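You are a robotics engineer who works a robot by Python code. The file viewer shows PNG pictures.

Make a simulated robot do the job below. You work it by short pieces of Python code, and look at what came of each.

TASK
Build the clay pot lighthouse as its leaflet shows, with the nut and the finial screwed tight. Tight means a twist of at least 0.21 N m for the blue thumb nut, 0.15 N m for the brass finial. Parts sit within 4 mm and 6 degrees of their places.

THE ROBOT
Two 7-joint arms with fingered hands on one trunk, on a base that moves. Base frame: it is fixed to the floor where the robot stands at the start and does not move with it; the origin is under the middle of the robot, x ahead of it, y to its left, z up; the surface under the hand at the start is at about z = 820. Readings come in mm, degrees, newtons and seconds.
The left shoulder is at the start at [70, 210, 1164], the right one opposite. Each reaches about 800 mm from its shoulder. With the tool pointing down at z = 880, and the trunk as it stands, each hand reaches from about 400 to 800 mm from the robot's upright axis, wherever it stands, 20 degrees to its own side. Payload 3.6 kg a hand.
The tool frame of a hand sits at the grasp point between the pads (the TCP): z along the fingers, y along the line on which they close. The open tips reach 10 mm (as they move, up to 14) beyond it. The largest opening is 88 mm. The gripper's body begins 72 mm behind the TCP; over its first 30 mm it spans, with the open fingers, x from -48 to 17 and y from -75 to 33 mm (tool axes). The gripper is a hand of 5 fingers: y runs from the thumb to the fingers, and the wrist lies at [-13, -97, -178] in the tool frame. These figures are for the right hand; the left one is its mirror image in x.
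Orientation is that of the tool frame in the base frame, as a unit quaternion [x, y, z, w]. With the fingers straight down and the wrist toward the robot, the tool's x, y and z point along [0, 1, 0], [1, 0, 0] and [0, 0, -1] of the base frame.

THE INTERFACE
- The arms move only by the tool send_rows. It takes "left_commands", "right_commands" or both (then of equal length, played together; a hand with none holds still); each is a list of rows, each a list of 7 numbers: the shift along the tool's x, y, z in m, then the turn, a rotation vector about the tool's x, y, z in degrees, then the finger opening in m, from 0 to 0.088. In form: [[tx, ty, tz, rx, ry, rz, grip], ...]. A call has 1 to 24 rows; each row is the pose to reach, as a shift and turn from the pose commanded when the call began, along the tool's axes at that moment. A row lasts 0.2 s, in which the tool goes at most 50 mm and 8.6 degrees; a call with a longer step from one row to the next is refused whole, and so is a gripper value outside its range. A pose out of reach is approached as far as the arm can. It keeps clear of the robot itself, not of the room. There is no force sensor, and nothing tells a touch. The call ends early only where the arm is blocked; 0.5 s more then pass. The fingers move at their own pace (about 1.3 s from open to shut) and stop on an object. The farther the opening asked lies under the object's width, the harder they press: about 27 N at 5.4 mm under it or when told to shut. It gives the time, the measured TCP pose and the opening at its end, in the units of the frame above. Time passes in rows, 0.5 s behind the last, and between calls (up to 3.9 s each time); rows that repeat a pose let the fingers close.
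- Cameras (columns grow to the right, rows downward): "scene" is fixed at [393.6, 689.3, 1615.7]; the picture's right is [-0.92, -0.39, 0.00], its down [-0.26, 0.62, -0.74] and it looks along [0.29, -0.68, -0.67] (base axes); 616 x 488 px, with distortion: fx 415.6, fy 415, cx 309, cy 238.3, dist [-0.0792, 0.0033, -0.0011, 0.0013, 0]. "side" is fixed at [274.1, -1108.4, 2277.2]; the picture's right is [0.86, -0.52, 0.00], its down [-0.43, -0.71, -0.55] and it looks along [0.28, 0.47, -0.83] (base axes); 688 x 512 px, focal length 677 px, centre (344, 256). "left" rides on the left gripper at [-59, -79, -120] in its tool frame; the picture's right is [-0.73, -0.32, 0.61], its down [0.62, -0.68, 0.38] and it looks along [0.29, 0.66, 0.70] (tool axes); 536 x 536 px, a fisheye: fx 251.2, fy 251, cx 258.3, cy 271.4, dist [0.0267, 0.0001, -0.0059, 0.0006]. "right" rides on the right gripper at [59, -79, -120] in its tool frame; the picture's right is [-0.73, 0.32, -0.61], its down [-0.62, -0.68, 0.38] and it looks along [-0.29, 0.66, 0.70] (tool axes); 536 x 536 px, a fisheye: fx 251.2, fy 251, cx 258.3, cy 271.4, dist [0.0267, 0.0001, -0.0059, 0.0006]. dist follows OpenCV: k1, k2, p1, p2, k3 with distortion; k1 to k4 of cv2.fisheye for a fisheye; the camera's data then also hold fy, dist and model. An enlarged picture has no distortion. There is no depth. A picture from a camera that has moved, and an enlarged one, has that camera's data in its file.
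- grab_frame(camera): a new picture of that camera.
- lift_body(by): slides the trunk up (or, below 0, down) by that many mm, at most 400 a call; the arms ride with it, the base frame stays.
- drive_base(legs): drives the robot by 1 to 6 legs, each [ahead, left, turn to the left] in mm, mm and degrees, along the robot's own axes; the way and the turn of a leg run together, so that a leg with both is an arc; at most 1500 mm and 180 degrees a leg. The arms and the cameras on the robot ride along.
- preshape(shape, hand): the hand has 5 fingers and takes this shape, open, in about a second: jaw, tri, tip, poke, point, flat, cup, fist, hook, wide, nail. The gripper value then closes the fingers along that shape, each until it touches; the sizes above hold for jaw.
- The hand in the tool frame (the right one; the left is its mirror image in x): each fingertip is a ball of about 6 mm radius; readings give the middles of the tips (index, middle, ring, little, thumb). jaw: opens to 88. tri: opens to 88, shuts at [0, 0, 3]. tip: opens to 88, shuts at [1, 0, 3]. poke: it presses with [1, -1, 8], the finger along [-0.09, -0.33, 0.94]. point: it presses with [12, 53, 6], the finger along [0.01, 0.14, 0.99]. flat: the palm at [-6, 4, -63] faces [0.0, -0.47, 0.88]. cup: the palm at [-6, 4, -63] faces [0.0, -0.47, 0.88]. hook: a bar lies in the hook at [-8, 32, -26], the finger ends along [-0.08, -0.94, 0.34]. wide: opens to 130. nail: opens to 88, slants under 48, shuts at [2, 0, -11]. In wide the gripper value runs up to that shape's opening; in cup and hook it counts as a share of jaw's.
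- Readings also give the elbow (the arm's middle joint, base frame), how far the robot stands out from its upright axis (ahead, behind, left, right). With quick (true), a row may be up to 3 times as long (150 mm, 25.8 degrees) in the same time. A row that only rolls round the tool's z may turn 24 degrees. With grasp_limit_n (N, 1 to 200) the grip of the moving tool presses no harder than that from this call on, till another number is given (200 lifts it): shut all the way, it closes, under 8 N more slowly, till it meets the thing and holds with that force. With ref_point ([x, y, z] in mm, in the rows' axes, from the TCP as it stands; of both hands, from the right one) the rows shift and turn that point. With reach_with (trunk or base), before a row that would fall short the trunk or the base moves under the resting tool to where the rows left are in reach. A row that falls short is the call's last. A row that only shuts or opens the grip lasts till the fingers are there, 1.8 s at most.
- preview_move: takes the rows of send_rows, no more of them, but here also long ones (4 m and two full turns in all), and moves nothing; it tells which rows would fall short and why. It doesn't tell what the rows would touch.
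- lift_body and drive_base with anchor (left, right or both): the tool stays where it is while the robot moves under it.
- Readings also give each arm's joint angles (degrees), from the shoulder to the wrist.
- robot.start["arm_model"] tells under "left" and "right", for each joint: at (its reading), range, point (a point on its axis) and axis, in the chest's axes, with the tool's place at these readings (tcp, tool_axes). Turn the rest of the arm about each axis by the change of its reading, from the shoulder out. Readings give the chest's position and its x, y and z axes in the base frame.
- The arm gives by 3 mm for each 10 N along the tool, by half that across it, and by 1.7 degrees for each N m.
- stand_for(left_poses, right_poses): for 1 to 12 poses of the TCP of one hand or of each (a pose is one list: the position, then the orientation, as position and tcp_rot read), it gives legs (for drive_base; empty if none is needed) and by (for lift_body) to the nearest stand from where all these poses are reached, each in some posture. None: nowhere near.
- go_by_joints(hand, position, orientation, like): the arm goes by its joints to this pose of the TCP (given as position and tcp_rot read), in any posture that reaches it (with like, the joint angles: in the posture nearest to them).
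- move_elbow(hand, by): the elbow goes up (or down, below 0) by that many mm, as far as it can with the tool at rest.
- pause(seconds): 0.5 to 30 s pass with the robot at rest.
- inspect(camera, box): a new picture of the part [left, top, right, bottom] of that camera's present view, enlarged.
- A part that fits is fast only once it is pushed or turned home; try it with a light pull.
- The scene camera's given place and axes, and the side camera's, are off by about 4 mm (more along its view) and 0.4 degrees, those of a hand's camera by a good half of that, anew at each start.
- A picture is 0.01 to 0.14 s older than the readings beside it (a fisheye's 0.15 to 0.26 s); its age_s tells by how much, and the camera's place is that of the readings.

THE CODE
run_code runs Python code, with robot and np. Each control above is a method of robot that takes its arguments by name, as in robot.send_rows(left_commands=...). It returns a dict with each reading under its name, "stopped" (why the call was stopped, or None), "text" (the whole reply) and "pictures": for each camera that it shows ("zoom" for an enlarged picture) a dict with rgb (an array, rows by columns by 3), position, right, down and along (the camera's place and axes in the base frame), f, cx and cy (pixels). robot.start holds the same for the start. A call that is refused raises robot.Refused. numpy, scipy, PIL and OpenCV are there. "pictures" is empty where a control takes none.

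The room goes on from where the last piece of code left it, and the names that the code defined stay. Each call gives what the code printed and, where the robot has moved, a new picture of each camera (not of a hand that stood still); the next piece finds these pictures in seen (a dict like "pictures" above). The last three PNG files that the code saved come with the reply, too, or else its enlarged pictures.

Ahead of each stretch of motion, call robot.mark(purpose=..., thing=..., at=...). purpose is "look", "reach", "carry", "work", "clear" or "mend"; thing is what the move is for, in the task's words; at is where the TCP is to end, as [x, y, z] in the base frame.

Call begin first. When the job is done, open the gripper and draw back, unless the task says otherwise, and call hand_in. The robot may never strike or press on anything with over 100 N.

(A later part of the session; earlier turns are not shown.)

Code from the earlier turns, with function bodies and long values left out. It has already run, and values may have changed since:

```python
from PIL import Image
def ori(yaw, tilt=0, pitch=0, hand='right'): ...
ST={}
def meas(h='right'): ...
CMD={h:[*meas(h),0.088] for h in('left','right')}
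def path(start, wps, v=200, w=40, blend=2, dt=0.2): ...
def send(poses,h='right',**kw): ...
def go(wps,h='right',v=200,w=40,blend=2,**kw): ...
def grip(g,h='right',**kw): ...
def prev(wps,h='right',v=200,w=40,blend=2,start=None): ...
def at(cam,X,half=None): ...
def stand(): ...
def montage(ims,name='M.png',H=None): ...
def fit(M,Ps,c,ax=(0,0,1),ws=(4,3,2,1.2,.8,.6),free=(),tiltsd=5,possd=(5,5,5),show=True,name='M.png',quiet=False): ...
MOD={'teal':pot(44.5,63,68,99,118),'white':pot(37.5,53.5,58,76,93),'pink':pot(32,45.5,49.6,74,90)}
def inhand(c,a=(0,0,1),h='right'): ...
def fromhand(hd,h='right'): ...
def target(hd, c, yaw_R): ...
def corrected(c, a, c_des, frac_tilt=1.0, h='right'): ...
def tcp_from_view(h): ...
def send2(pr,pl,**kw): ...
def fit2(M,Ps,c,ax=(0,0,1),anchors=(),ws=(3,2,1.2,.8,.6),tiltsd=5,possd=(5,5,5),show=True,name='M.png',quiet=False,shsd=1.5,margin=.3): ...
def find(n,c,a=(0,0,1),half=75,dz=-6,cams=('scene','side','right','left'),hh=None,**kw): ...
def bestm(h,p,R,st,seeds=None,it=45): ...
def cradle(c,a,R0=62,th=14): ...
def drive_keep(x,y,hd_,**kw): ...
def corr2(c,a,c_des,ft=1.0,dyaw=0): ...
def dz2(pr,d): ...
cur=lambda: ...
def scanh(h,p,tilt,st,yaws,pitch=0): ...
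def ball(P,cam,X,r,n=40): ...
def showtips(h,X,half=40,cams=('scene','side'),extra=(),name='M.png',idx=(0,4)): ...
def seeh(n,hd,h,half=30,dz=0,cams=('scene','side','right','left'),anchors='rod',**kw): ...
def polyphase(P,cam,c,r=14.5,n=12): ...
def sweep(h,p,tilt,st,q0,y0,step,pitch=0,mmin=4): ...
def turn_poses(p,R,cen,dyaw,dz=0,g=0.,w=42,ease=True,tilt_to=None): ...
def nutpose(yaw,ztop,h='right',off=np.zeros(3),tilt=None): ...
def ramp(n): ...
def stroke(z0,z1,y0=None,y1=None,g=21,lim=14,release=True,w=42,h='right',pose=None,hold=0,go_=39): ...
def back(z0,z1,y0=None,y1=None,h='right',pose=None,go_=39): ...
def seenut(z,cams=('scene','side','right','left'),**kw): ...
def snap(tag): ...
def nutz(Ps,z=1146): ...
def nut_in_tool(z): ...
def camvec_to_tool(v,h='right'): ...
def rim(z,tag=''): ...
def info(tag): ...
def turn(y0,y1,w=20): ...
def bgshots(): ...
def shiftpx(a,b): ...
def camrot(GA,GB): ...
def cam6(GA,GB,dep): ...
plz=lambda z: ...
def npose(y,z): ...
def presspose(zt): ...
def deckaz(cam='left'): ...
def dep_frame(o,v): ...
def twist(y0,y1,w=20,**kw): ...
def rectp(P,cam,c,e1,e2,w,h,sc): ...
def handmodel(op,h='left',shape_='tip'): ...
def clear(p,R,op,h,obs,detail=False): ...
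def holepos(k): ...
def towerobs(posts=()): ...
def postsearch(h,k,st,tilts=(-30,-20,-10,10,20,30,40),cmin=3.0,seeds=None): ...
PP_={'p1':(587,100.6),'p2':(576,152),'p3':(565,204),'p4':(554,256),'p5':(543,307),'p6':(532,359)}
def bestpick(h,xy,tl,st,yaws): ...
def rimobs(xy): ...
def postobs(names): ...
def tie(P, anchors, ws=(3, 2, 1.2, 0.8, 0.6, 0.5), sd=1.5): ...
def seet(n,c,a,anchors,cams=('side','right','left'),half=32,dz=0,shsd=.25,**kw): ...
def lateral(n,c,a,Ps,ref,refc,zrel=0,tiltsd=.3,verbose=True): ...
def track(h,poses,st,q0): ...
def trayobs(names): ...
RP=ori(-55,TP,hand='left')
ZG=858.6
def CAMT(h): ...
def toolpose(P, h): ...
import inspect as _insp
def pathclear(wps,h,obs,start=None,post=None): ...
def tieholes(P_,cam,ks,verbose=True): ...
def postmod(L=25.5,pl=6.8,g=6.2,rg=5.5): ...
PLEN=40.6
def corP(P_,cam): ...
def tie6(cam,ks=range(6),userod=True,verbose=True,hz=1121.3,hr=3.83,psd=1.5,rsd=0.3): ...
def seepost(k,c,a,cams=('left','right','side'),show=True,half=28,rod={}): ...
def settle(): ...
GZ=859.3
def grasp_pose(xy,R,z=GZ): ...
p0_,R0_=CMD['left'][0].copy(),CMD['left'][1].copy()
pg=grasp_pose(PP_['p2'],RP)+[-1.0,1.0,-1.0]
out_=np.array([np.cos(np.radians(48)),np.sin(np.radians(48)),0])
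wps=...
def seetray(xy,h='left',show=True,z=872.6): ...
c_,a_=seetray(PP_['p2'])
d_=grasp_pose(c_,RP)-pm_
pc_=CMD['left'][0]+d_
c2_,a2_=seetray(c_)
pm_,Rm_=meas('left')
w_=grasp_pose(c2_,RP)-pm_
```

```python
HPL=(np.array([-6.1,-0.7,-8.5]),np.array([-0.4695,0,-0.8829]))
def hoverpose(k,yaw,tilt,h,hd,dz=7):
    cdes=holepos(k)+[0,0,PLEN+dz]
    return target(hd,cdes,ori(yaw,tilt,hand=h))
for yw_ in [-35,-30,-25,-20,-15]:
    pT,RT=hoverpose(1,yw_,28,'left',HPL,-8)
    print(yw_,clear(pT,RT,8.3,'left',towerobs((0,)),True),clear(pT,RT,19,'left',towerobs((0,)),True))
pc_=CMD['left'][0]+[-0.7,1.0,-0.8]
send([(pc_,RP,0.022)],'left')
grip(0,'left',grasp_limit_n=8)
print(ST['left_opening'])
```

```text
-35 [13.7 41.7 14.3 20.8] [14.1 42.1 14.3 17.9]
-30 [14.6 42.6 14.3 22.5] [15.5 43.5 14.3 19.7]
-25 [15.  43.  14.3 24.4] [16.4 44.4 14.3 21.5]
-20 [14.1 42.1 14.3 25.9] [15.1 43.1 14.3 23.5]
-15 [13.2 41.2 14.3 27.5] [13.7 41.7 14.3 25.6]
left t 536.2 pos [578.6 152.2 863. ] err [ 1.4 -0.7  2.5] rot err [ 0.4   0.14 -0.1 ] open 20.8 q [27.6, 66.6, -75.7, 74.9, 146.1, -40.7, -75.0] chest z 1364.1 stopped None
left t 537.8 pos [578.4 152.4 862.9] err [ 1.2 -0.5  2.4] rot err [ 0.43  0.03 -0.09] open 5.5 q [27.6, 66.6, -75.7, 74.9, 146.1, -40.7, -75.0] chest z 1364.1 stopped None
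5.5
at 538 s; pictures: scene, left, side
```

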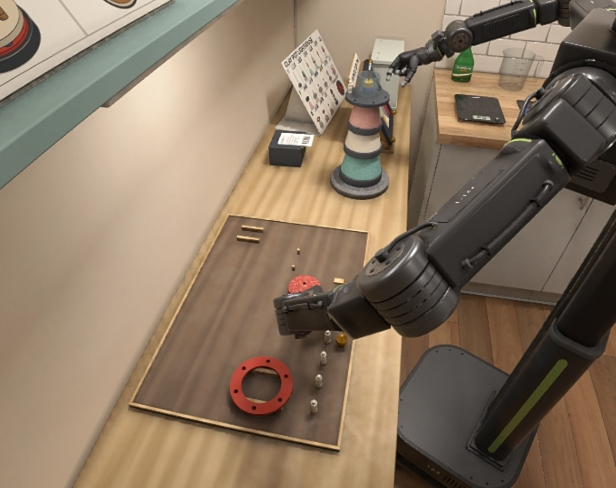

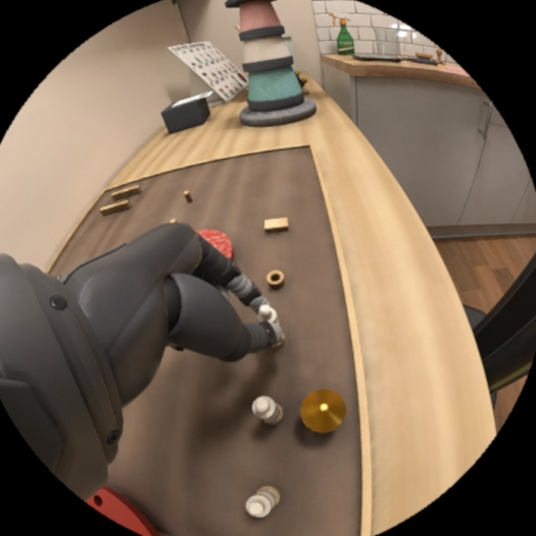

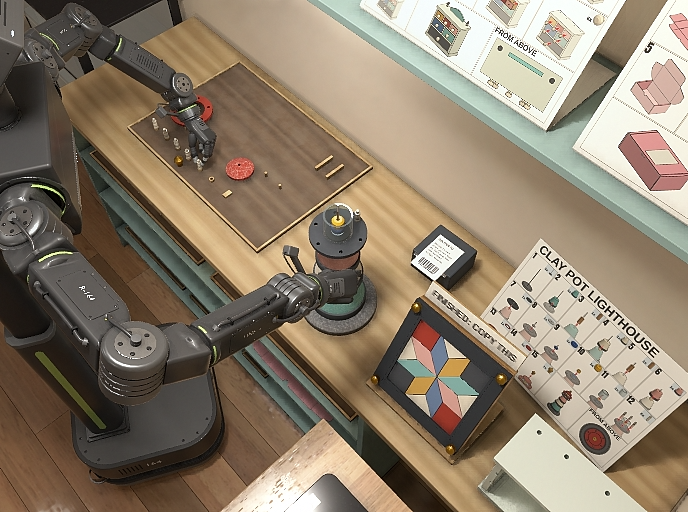

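```python
def seeinhand(h,hd,show=True,cams=None):
    c,a=fromhand(hd,h)
    P_=at(h,c-a*14,22)
    M_=dict(MOD['post']); M_['edges']=[2,3,4,6]; M_['sides']=[2,4]
    r_=fit(M_,[P_],c,a,tiltsd=3,possd=(2,2,0.5),show=show)
    hd2=inhand(r_[0],r_[1],h); g=hd2[0]-13*hd2[1]
    print('groove in tool',g.round(2),'axis',hd2[1].round(3))
    return hd2
hd_=seeinhand('left',HPL)
im1=np.array(Image.open('M.png'))
P_=at('side',np.array([576.4,153,858]),30)
montage([im1,P_['rgb']],'M.png',H=620)
```

```text
fit [577.68 148.83 871.69] axis tilt [ 1.02 -2.71] inl [('left', 80, 91)]
groove in tool [-0.24  1.9   4.85] axis [-0.477  0.043 -0.878]
at 538 s; pictures: M.png
```

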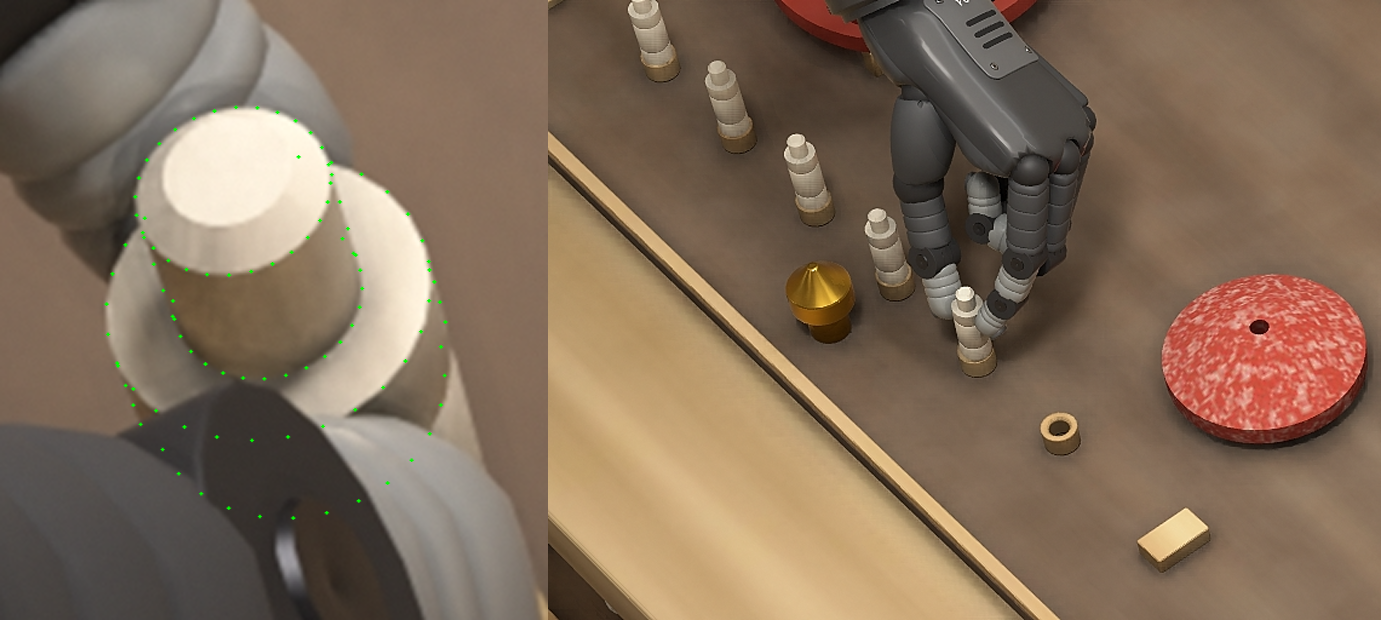

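```python
pT,RT=hoverpose(1,-28,28,'left',HPL,6)
pT=pT+[-0.3,2.0,1.0]
p0_=CMD['left'][0].copy()
out_=np.array([np.cos(np.radians(65)),np.sin(np.radians(65)),0])
wps=[(p0_+[0,0,14],RP,0,40),(p0_+[0,0,55],RP,0,150),((650,-60,1120),ori(-45,28,hand='left'),0),(pT+out_*35+[0,0,45],RT,0),(pT+[0,0,22],RT,0,120),(pT,RT,0,50)]
print(pathclear(wps,'left',towerobs((0,))))
print(prev(wps,'left')['text'][:30])
robot.mark(purpose='carry',thing='white post 2 to its hole in the deck',at=[float(x) for x in pT+[0,0,-14]])
go(wps,'left'); settle()
c_,a_=fromhand(HPL,'left')
c_p,a_p,tip=seepost(1,c_,a_,rod={'left':False})
```

```text
(24, array([16.1, 44.1, 29.3, 29.3]))
24 rows; every row is in reach
left fingertips at the last pose, as now bent (base frame): [[721.0, -365.0, 1154.0], [724.0, -333.0, 1194.0], [729.0, -318.0, 1193.0], [733.0, -308.0, 1193.0], [705.0, -355.0, 1155.0]]
every row is in reach
left fin
left t 543.8 pos [ 714.6 -358.2 1158. ] err [ 0.8 -1.9 -0.5] rot err [ 0.1   0.09 -0.29] open 4.5 q [78.5, 10.0, -81.8, 72.0, 62.5, -49.1, 62.4] chest z 1362.7 stopped None
  left x [ 0.05  1.45  0.95  0.06 -0.05 -0.08] [(1, 0.02), (2, 0.01), (3, 0.02), (4, 0.01), (5, 0.01)]
  right x [ 0.18 -0.41  0.31 -0.09  0.07  0.02] [(1, 0.01), (2, 0.07), (3, 0.08), (4, 0.05), (5, 0.1), ('rod', 2.56)]
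  side x [ 0.    1.7  -0.65 -0.03 -0.02 -0.03] [(2, 0.05), (3, 0.07), (4, 0.03), (5, 0.05), ('rod', 0.21)]
fit [ 715.02 -361.5  1167.76] axis tilt [ 3.2  -1.04] inl [('none', 120, 138), ('none', 139, 147), ('none', 125, 168)]
tip-hole [-0.04 -1.55  5.93]
at 544 s; pictures: scene, left, side, M.png
```

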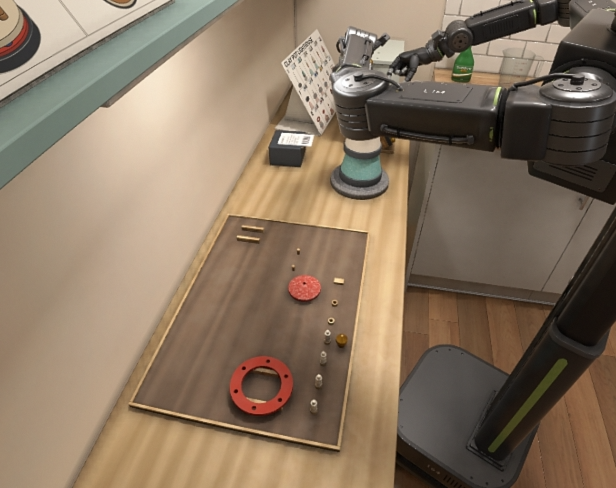

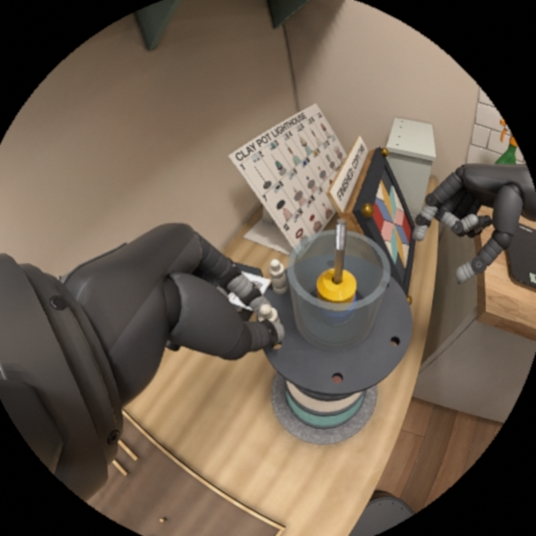

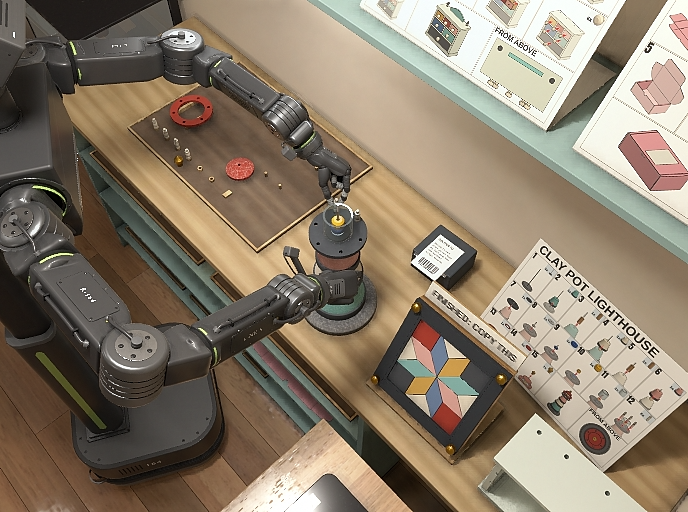

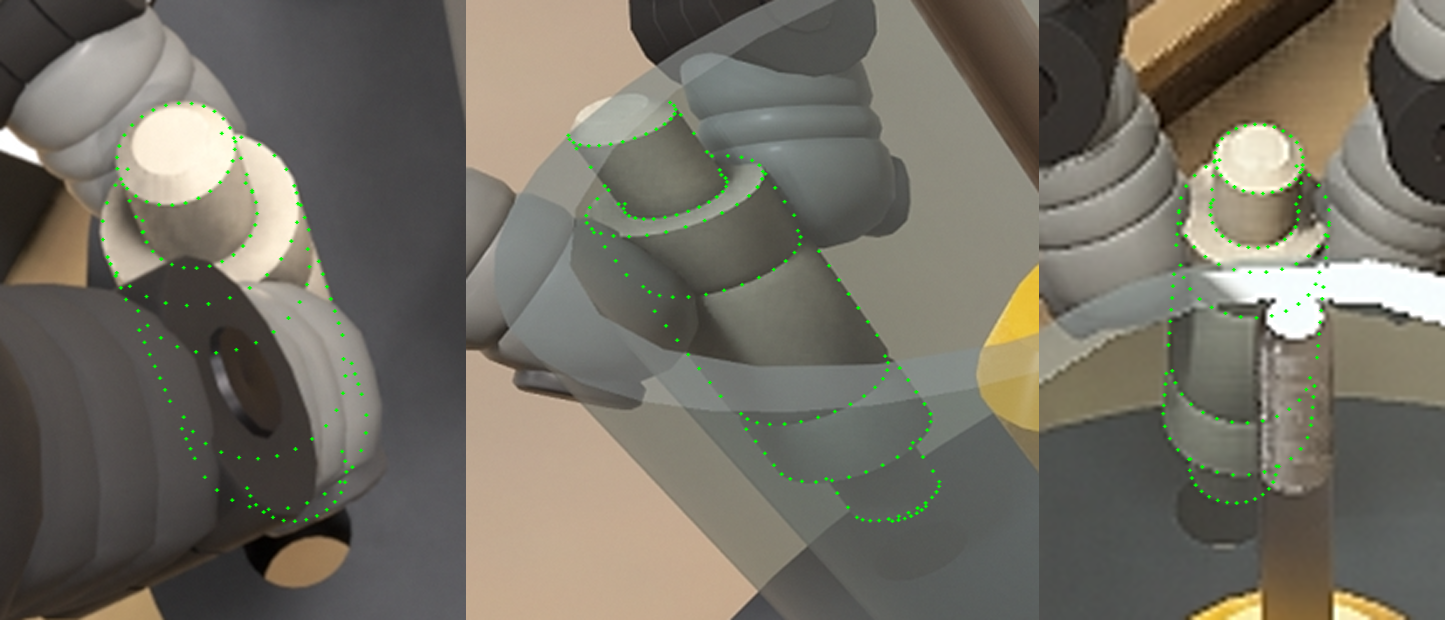

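```python
pa,Ra=corrected(tip,a_p,holepos(1)+[0,0,2.0],0.75,'left')
go([(pa,Ra,0,15)],'left',w=8); settle()
c_p,a_p,tip=seepost(1,holepos(1)+[0,0,2+PLEN],np.array([0,0,1.]),rod={'left':False,'right':False})
```

```text
left t 545.3 pos [ 713.7 -355.1 1153.3] err [ 1.2 -0.8 -1.2] rot err [ 0.43  0.05 -0.17] open 4.5 q [78.9, 11.3, -83.9, 75.0, 59.0, -47.4, 66.0] chest z 1361.4 stopped None
  left x [-0.05  0.27  0.81 -0.02  0.02 -0.05] [(2, 0.01), (3, 0.01), (4, 0.0)]
  right x [ 0.19 -0.57 -0.18  0.   -0.    0.04] [(2, 0.01), (3, 0.01), (4, 0.0), (5, 0.0)]
  side x [ 0.01  1.7  -0.69 -0.03 -0.02 -0.03] [(2, 0.05), (3, 0.07), (4, 0.03), (5, 0.05), ('rod', 0.2)]
fit [ 712.95 -359.09 1164.08] axis tilt [ 0.74 -0.5 ] inl [('none', 121, 135), ('none', 149, 158), ('none', 80, 167)]
tip-hole [-0.37  0.47  2.18]
at 546 s; pictures: scene, left, side, M.png
```

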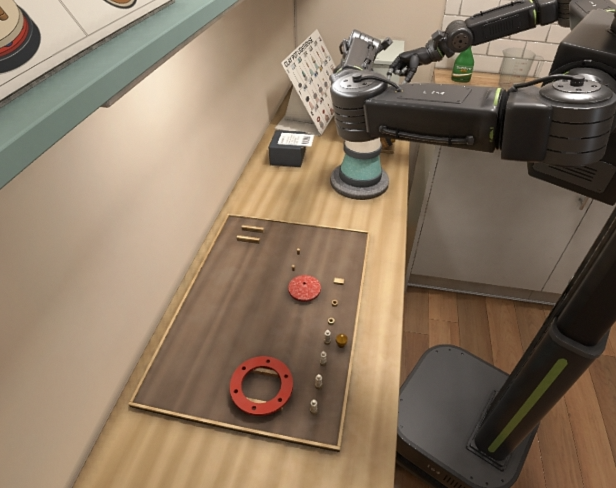

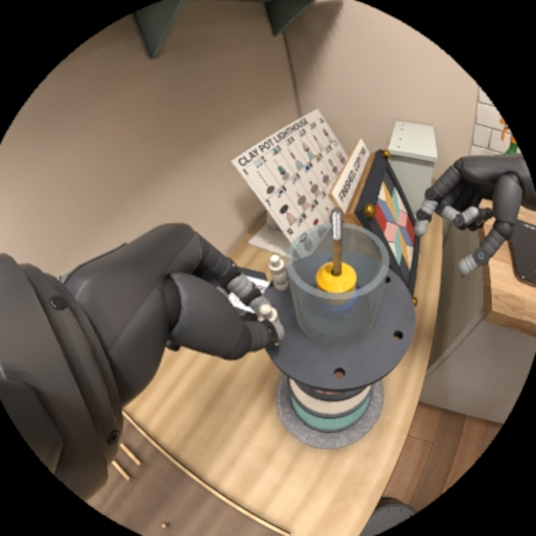

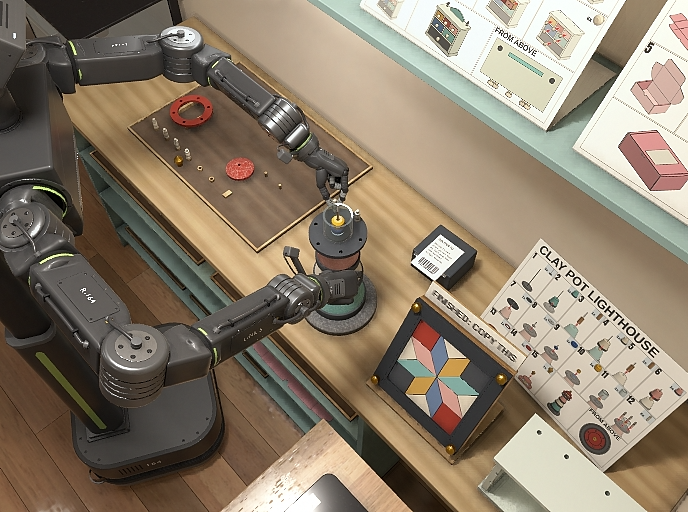

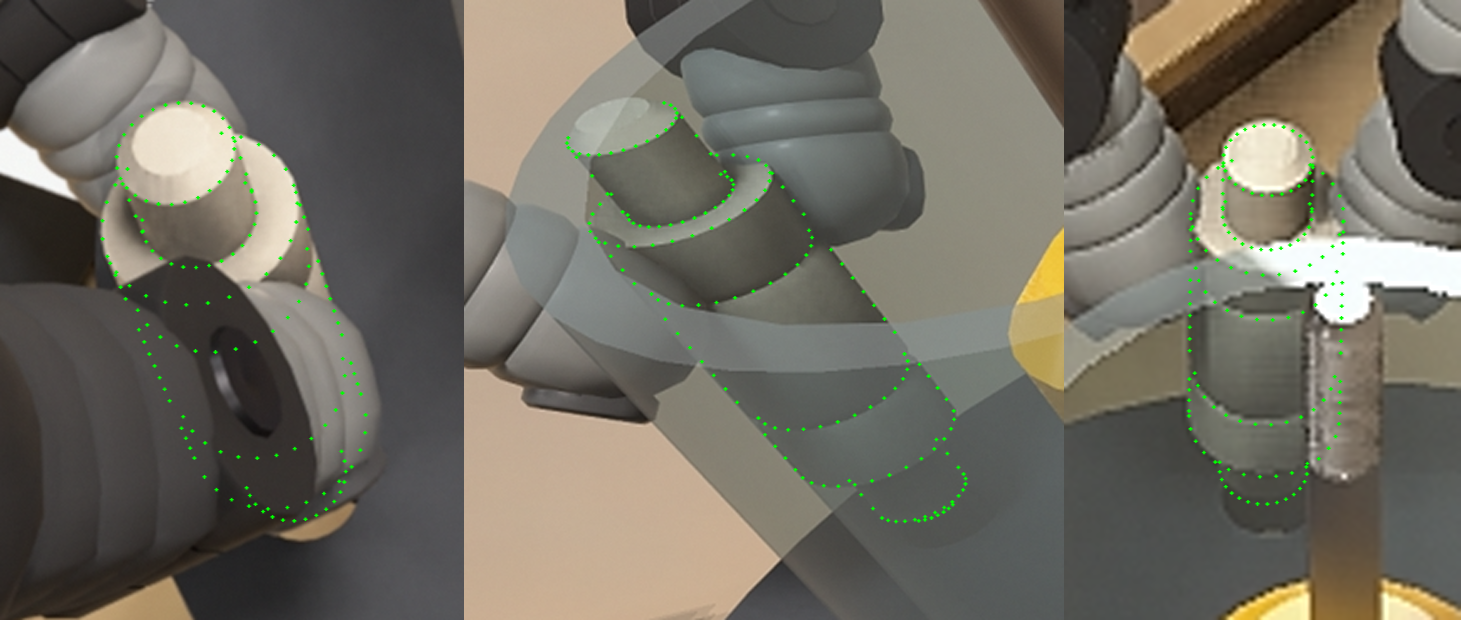

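```python
pa,Ra=corrected(tip,a_p,holepos(1)+[0,0,0.5],0,'left')
pb,Rb=corrected(tip,a_p,holepos(1)+[0,0,-8.3],0,'left')
go([(pa,Ra,0,8),(pb,Rb,0,10)],'left',w=8); settle()
c_p,a_p,tip=seepost(1,holepos(1)+[0,0,-7.9+PLEN],np.array([0,0,1.]),rod={'left':False,'right':False})
```

```text
left t 547.6 pos [ 712.8 -355.9 1143.3] err [-0.1 -1.1 -0.8] rot err [ 0.57 -0.12 -0.05] open 6.9 q [77.9, 11.0, -84.2, 74.3, 58.0, -46.5, 66.0] chest z 1361.4 stopped None
  left x [ 0.97 -0.35  0.93 -0.04 -0.05  0.06] [(2, 0.01), (3, 0.02), (4, 0.01)]
  right x [ 0.23 -0.52 -0.11  0.   -0.    0.03] [(2, 0.01), (3, 0.01), (4, 0.0), (5, 0.01)]
  side x [-0.32  0.48 -3.54  0.07 -0.05 -0.03] [(2, 0.01), (3, 0.04), (4, 0.05), (5, 0.02), ('rod', 0.62)]
fit [ 713.2  -359.46 1154.11] axis tilt [ 0.79 -0.65] inl [('none', 116, 131), ('none', 107, 119), ('none', 110, 159)]
tip-hole [-0.15  0.2  -7.78]
at 548 s; pictures: scene, left, side, M.png
```

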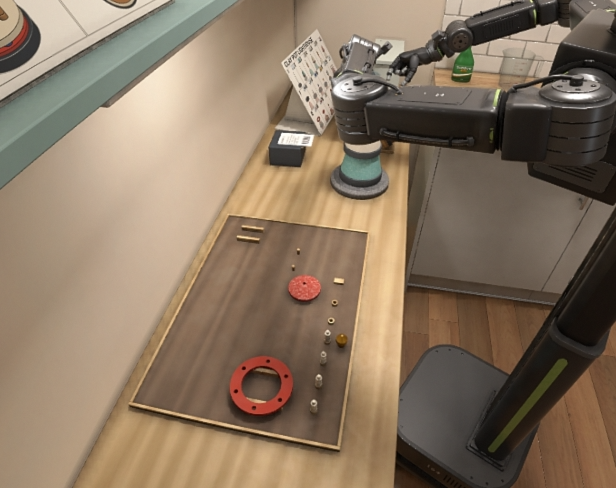

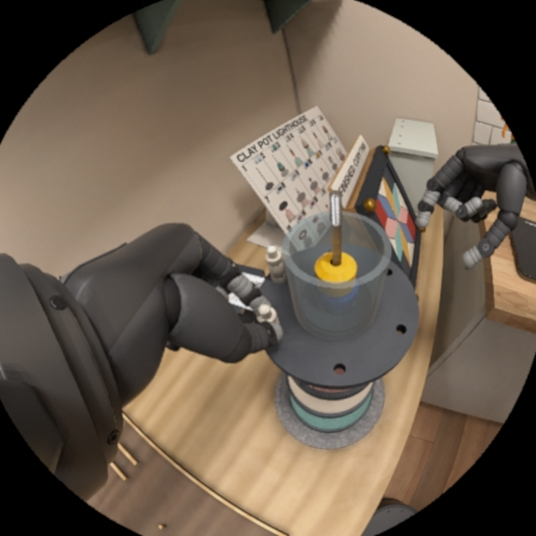

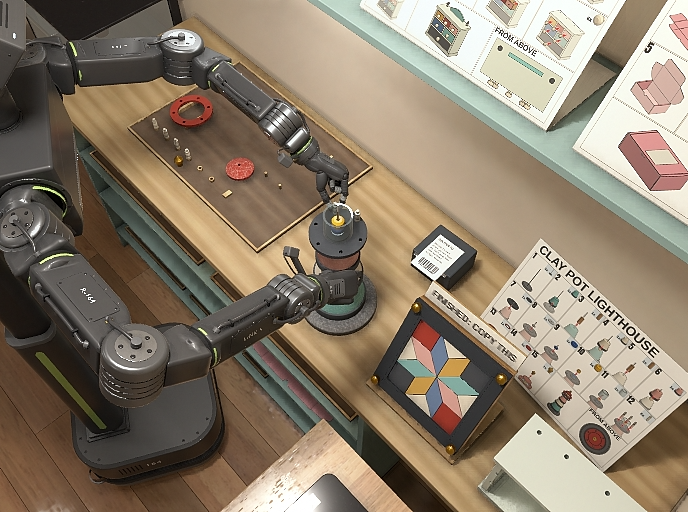

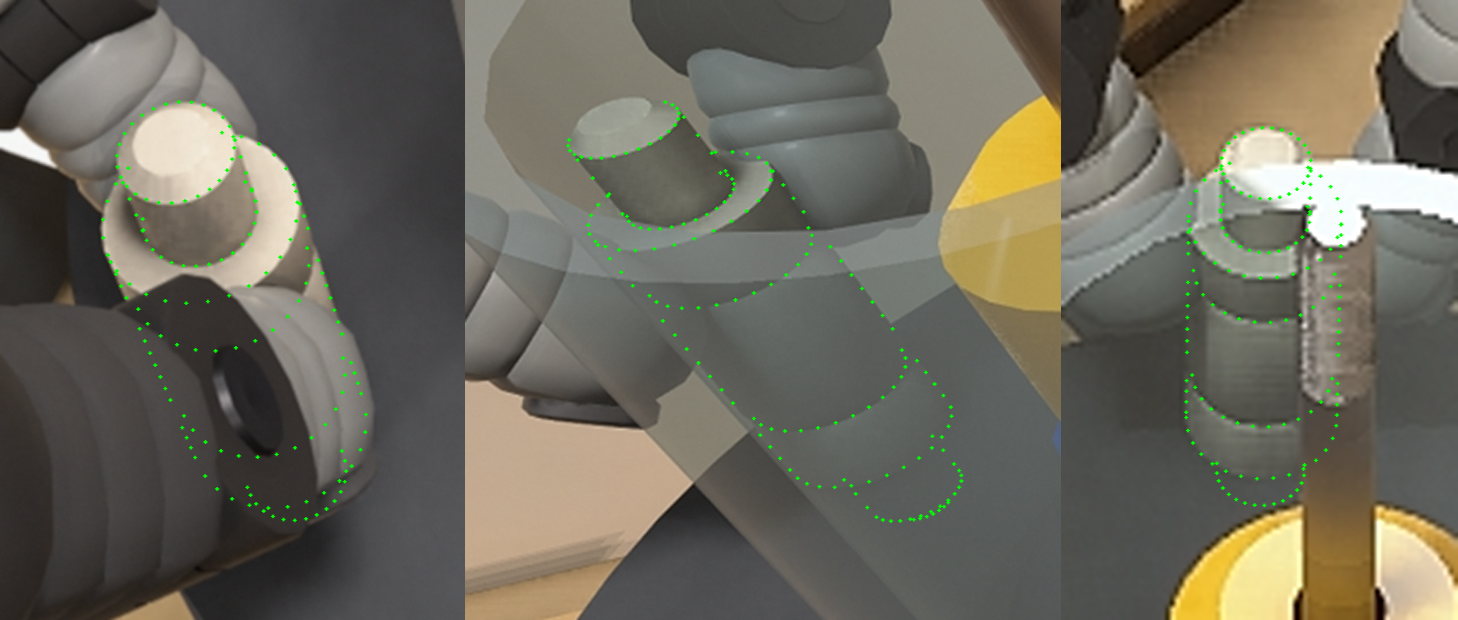

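```python
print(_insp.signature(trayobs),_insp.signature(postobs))
def tobs(ps): 
    o=[(PP_[p][0],PP_[p][1],6,830,874) for p in ps]
    return o
print(towerobs()[:2])
pg=grasp_pose(PP_['p3'],RP)
fin=[(534.7,198.2,12.5,830,853),(534.7,198.2,6,830,864),(669.4,89.8,39,830,857)]
print(clear(pg,RP,25,'left',tobs(['p4','p5'])+fin,True))
```

```text
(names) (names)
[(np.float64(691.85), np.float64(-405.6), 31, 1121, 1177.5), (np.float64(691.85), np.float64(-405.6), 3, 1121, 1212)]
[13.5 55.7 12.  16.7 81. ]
at 548 s; pictures: none, as the robot has not moved
```

```python
p0_,R0_=CMD['left'][0].copy(),CMD['left'][1].copy()
robot.mark(purpose='clear',thing='white post 2',at=[float(x) for x in p0_+[15,30,55]])
grip(22,'left')
pg=grasp_pose(np.array(PP_['p3'])+[0.3,0.6],RP)+[-1.0,0.4,-1.6]
out_=np.array([np.cos(np.radians(63)),np.sin(np.radians(63)),0])
wps=[(p0_+out_*10+[0,0,22],R0_,22,70),(p0_+out_*40+[0,0,50],R0_,25,170),((660,-100,1130),ori(-45,28,hand='left'),25),(pg+[15,-15,110],RP,25),(pg+[0,0,22],RP,25,120)]
print(pathclear(wps,'left',towerobs((0,1))))
t_=prev(wps,'left')['text']; assert t_.startswith('every')
robot.mark(purpose='reach',thing='white post 3',at=[float(x) for x in pg])
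go(wps,'left'); settle()
c_,a_=seetray(PP_['p3'])
pm_,Rm_=meas('left'); print('want',grasp_pose(c_,RP)-pm_)
```

```text
left t 549.9 pos [ 712.8 -355.9 1142.9] err [-0.1 -1.1 -1.2] rot err [ 0.51 -0.03 -0.06] open 19.9 q [77.8, 11.0, -84.2, 74.3, 58.0, -46.5, 66.0] chest z 1361.4 stopped None
(24, array([19.7, 47.7, 17.3, 24.6,  3.9]))
24 rows; every row is in reach
left fingertips at the last pose, as now bent (base frame): [[575.0, 190.0, 880.0], [586.0, 222.0, 916.0], [597.0, 233.0, 916.0], [605.0, 240.0, 915.0], [556.0, 218.0, 881.0]]
left t 556.0 pos [568.3 205.9 882.9] err [2.4 0.7 0.6] rot err [0.23 0.12 0.2 ] open 22.2 q [29.1, 73.0, -80.1, 74.3, 154.8, -45.4, -82.9] chest z 1365.6 stopped None
fit [565.31 203.95 872.6 ] axis tilt [1.27 0.01] inl [('left', 79, 106)]
want [ -0.53369755  -0.6194409  -21.85115722]
at 556 s; pictures: scene, left, side, M.png
```

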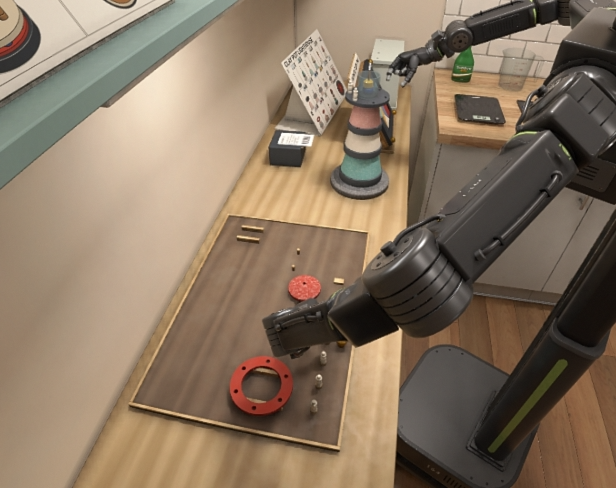

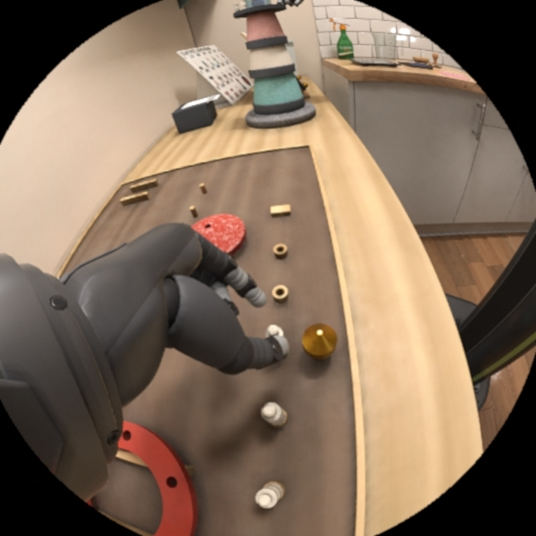

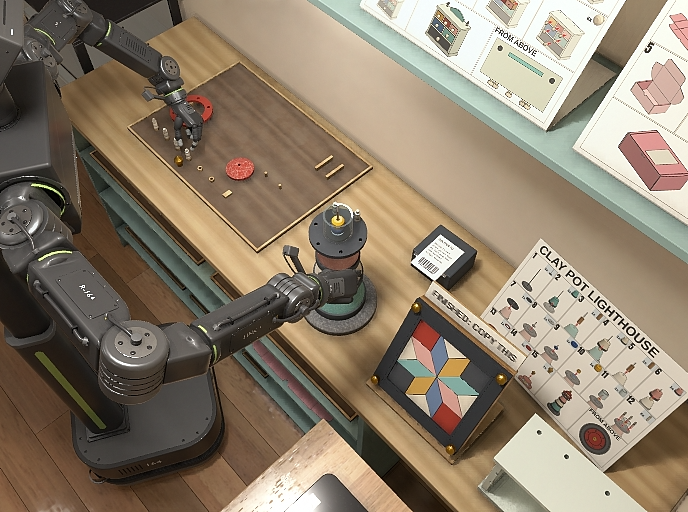

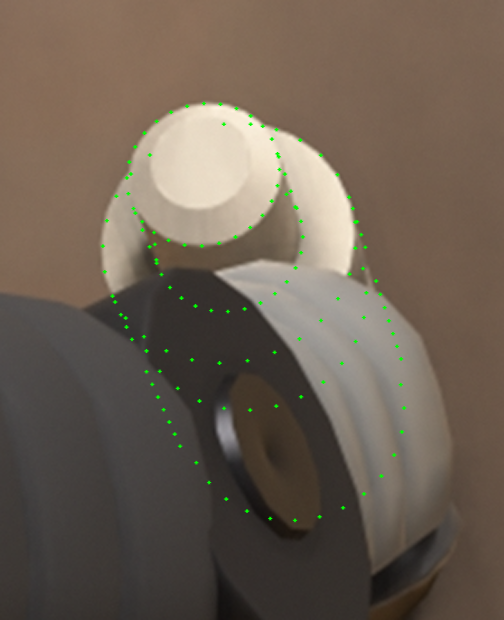

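```python
d_=grasp_pose(c_,RP)-pm_+[-0.5,0.7,-1.8]
pc_=CMD['left'][0]+d_
go([(pc_+[0,0,12],RP,25,60),(pc_,RP,25,50)],'left'); settle()
c2_,a2_=seetray(c_)
pm_,Rm_=meas('left'); w_=grasp_pose(c2_,RP)-pm_; print('want',w_, 'perp',w_@np.array([np.cos(np.radians(35)),np.sin(np.radians(35)),0]))
```

```text
left t 557.9 pos [563.7 206.6 860.1] err [-1.1  1.3  1.4] rot err [0.23 0.12 0.2 ] open 22.2 q [19.4, 68.7, -67.8, 69.4, 149.2, -47.6, -82.0] chest z 1362.6 stopped None
fit [565.47 205.08 872.6 ] axis tilt [-0.08  0.5 ] inl [('left', 115, 128)]
want [ 3.22255397 -0.98982531  1.74884278] perp 2.072021202705829
at 558 s; pictures: scene, left, side, M.png
```

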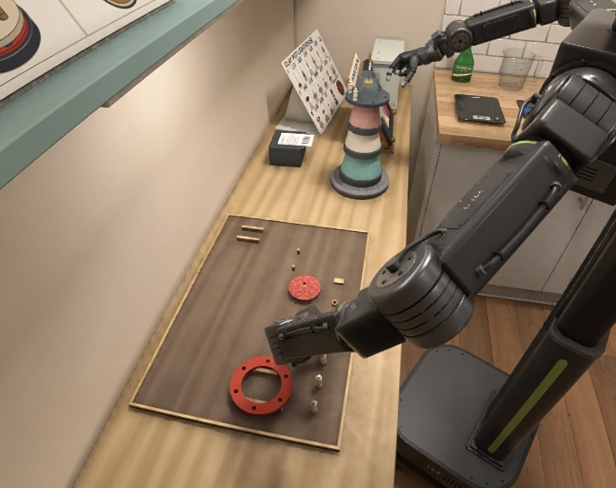

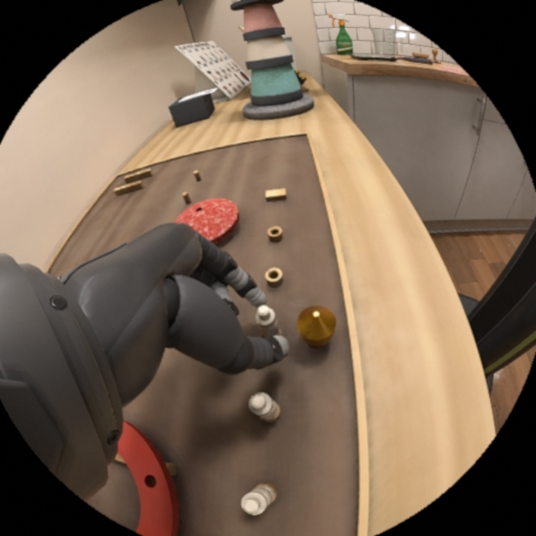

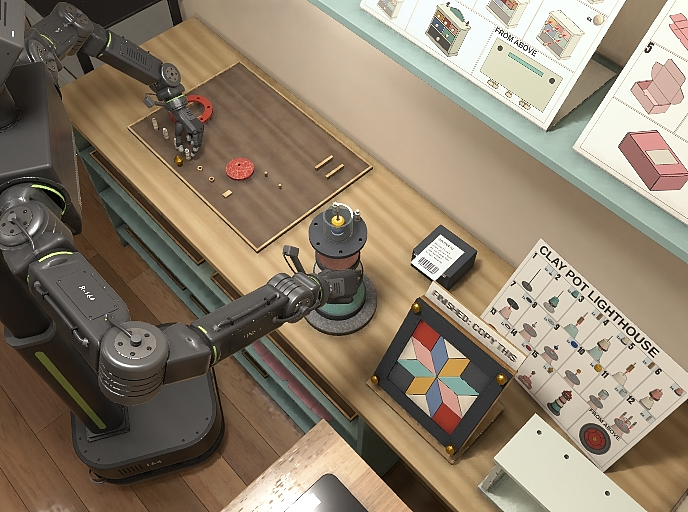

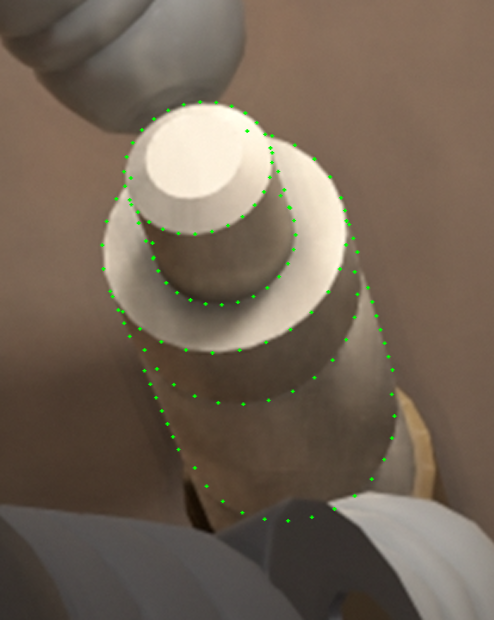

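```python
pc_=CMD['left'][0]+[3.0,-0.7,1.0]
send([(pc_,RP,0.021),(pc_,RP,0.021)],'left'); settle()
c2_,a2_=seetray(c_)
pm_,Rm_=meas('left'); w_=grasp_pose(c2_,RP)-pm_; perp=w_@np.array([np.cos(np.radians(35)),np.sin(np.radians(35)),0]); print('want',w_, 'perp',perp)
if abs(perp)<0.8 and np.linalg.norm(w_[:2])<2.2:
    grip(0,'left',grasp_limit_n=8); hd_=seeinhand('left',HPL)
```

```text
left t 558.9 pos [569.6 204.8 861.4] err [1.8 0.2 1.7] rot err [0.13 0.08 0.23] open 19.7 q [20.1, 68.3, -67.9, 68.8, 148.7, -48.0, -81.4] chest z 1362.6 stopped None
fit [563.89 204.25 872.6 ] axis tilt [0.04 0.35] inl [('left', 112, 122)]
want [-3.95833638 -0.31623001  0.54884278] perp -3.423861417584527
at 559 s; pictures: scene, left, side, M.png
```

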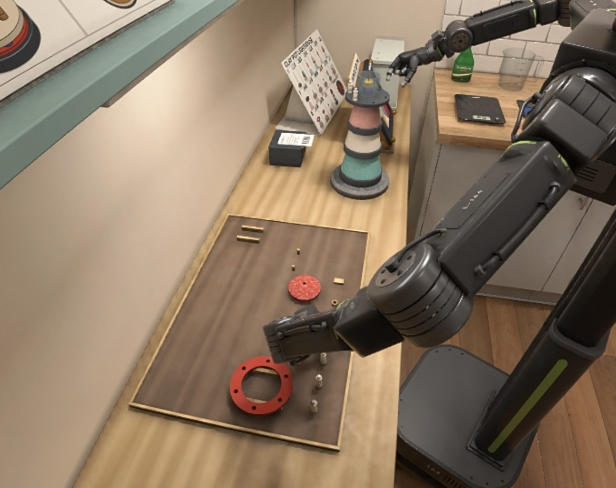

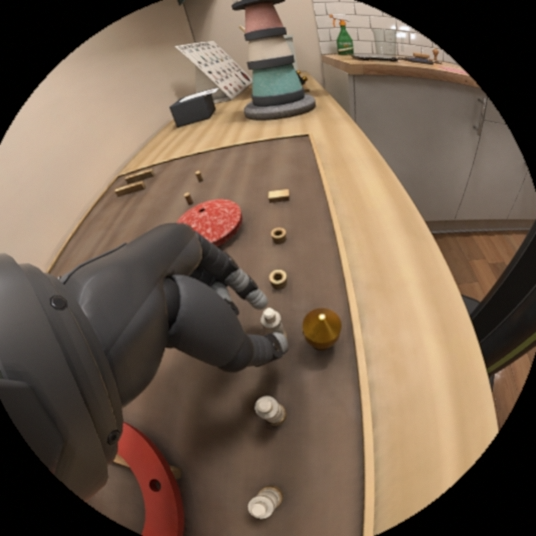

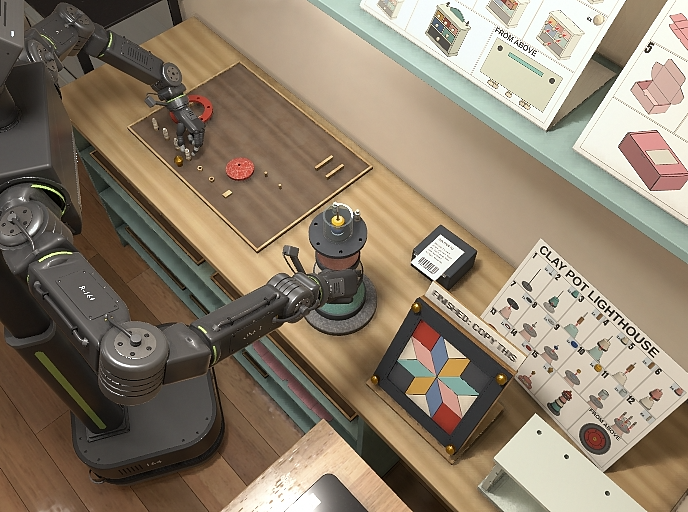

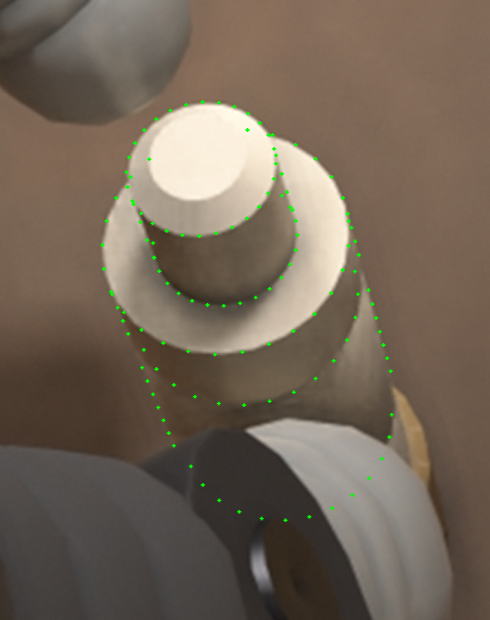

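```python
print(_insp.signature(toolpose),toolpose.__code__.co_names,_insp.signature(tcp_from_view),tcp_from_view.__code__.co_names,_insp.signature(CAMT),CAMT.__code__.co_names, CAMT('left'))
P_=at('left',np.array([564,204,858.]),22)
print(meas('left')[0])
try: print(toolpose(P_,'left'))
except Exception as e: print(e)
try: print(tcp_from_view(P_,'left'))
except Exception as e: print(e)
```

```text
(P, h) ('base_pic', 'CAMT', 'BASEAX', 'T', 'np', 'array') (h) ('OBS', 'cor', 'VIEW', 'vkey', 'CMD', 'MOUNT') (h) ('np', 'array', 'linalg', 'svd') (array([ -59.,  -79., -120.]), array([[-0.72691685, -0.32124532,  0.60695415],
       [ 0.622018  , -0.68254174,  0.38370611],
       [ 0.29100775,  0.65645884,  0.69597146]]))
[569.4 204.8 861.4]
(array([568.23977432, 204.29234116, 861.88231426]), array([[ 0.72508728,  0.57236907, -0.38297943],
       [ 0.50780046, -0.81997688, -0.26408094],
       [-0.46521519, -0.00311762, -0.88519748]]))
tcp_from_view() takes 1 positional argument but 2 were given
at 559 s; pictures: 1432_zoom.png
```

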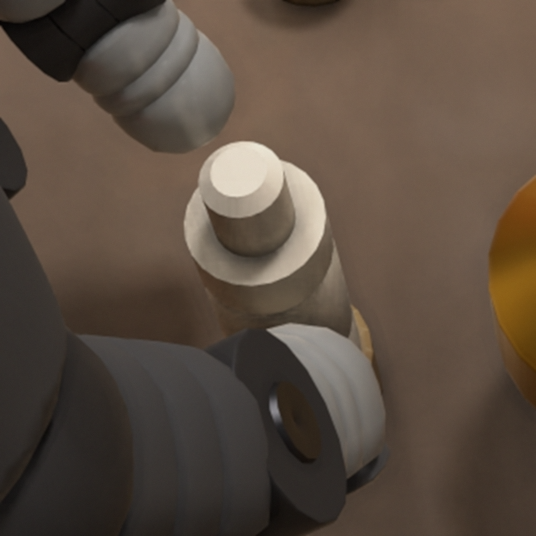

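```python
def wantpost(xy,R,h='left',show=True,z=872.6):
    P_=at(h,np.array([xy[0],xy[1],z-14]),22)
    M_=dict(MOD['post']); M_['edges']=[2,3,4,6,9]; M_['sides']=[2,4,7]
    r_=fit(M_,[P_],np.array([xy[0],xy[1],z]),(0,0,1),tiltsd=0.5,possd=(4,4,0.05),show=show)
    pt,Rt_=toolpose(P_,h)
    w=grasp_pose(r_[0],Rt_)-pt
    ey=R[:,1].copy(); ey[2]=0; ey/=np.linalg.norm(ey); ex=np.array([-ey[1],ey[0],0])
    print('want',w.round(2),'perp %.2f along %.2f'%(w@ex,w@ey),'tcp-cmd',(pt-CMD[h][0]).round(2))
    return w,w@ex,w@ey,r_[0]
w_,perp,al_,c2_=wantpost(c2_,RP,show=False)
pc_=CMD['left'][0]+w_*[0.7,0.7,0]
send([(pc_,RP,0.021),(pc_,RP,0.021)],'left'); settle()
w_,perp,al_,c2_=wantpost(c2_,RP)
if abs(perp)<0.8 and abs(al_)<2.0:
    grip(0,'left',grasp_limit_n=8); hd_=seeinhand('left',HPL)
```

```text
fit [563.69 204.65 872.6 ] axis tilt [-4.71  9.43] inl [('left', 78, 122)]
want [-3.    0.57  0.07] perp -2.13 along -2.19 tcp-cmd [ 0.42 -0.32  2.18]
left t 559.9 pos [566.7 204.5 861.7] err [ 1.  -0.5  2. ] rot err [0.13 0.08 0.23] open 19.4 q [19.6, 68.7, -67.8, 69.6, 148.9, -47.5, -81.5] chest z 1362.6 stopped None
fit [564.8  204.16 872.6 ] axis tilt [0.06 0.1 ] inl [('left', 111, 123)]
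want [-0.69  0.08 -0.33] perp -0.52 along -0.47 tcp-cmd [ 1.32 -0.72  2.58]
left t 561.8 pos [566.6 205.  862.1] err [ 0.9 -0.   2.4] rot err [0.13 0.08 0.23] open 6.0 q [19.6, 68.8, -67.8, 69.6, 149.0, -47.6, -81.6] chest z 1362.6 stopped None
fit [565.08 204.51 872.52] axis tilt [0.19 0.77] inl [('left', 82, 92)]
groove in tool [-0.25 -0.35  3.06] axis [-0.46  -0.012 -0.888]
at 562 s; pictures: scene, left, side, M.png
```

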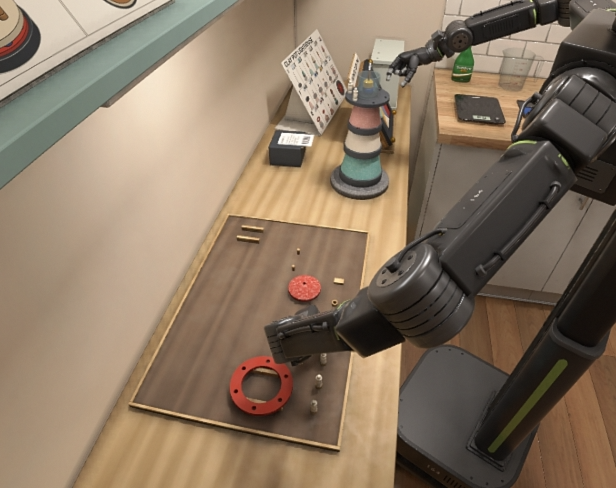

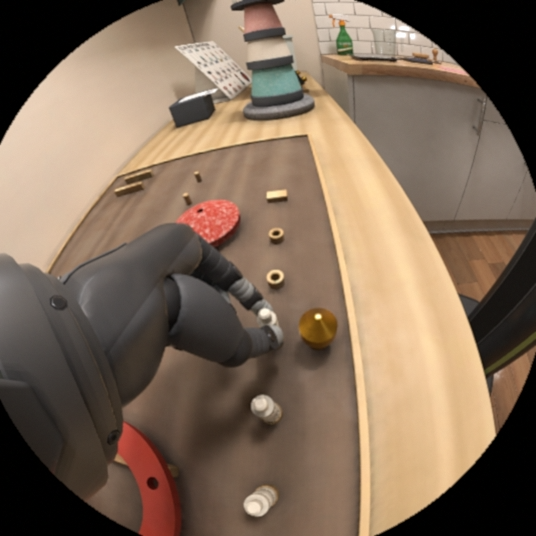

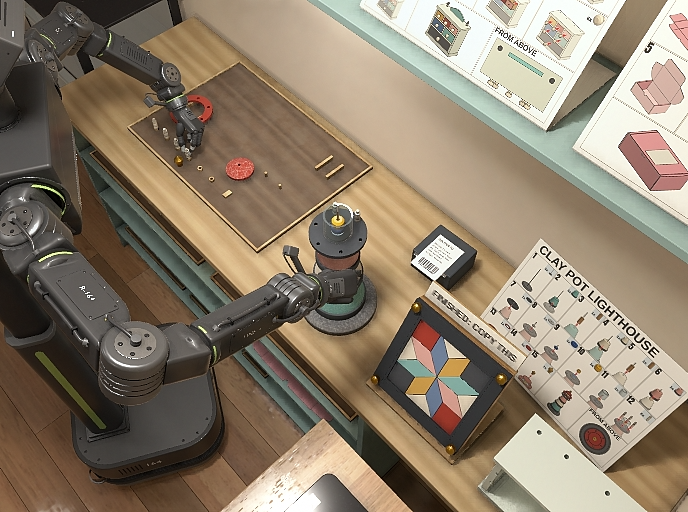

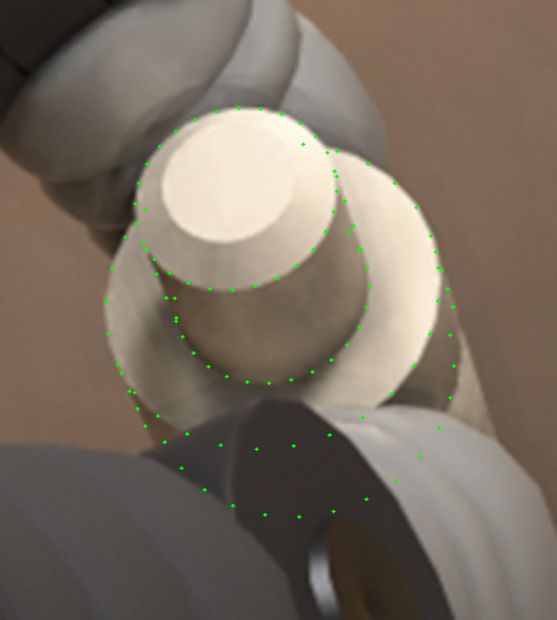

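```python
ax_=np.array([-0.4695,0.045,-0.882]); ax_/=np.linalg.norm(ax_)
HPL2=(np.array([0,-0.2,3.0])+13*ax_,ax_)
p0_=CMD['left'][0].copy()
for yw_ in [-12,-6,0,6,12]:
    pT,RT=hoverpose(2,yw_,28,'left',HPL2,-8)
    out_=np.array([np.cos(np.radians(100)),np.sin(np.radians(100)),0])
    wps=[(p0_+[0,0,14],RP,0,40),(p0_+[0,0,55],RP,0,150),((620,-60,1120),ori(-30,28,hand='left'),0),(pT+out_*35+[0,0,59],RT,0),(pT+[0,0,36],RT,0,120),(pT,RT,0,100)]
    ps=path(CMD['left'],wps)
    try:
        tr_=track('left',ps,stand(),np.array(ST['left_joint angles'],float))
    except Exception as e: tr_=e
    print(yw_,clear(pT,RT,8.3,'left',towerobs((0,1)),True),clear(pT,RT,20,'left',towerobs((0,1)),True),len(ps),prev(wps,'left')['text'][:40] if len(ps)<=24 else '',tr_)
```

```text
-12 [ 4.  32.  13.9 55.2 12.3] [ 2.  30.  13.8 51.9 11.6] 25  (array([ 74.,   8., -84.,  87.,  36., -64.,  97.]), np.float64(0.0), 7, np.float64(19.0), np.float64(30.0))
-6 [ 6.  34.  13.9 57.1 14.7] [ 4.6 32.6 13.7 53.8 11.7] 25  (array([ 78.,   7., -88.,  87.,  35., -67., 107.]), np.float64(0.0), 4, np.float64(19.0), np.float64(30.0))
0 [ 8.  36.  13.9 59.1 15.7] [ 7.1 35.1 13.6 55.8 12.2] 25  (array([ 82.,   5., -94.,  87.,  36., -70., 117.]), np.float64(0.0), 0, np.float64(19.0), np.float64(30.0))
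6 [10.  38.  13.9 61.1 16.8] [ 8.8 36.8 13.6 57.8 13. ] 25  (array([  88.,    2., -101.,   86.,   40.,  -71.,  127.]), np.float64(5.5), 0, np.float64(19.0), np.float64(30.0))
12 [11.4 39.4 13.9 63.1 18.4] [10.5 38.5 13.6 59.8 14.3] 25  (array([  93.,   -2., -107.,   84.,   46.,  -72.,  136.]), np.float64(8.9), 0, np.float64(19.0), np.float64(30.0))
at 562 s; pictures: none, as the robot has not moved
```

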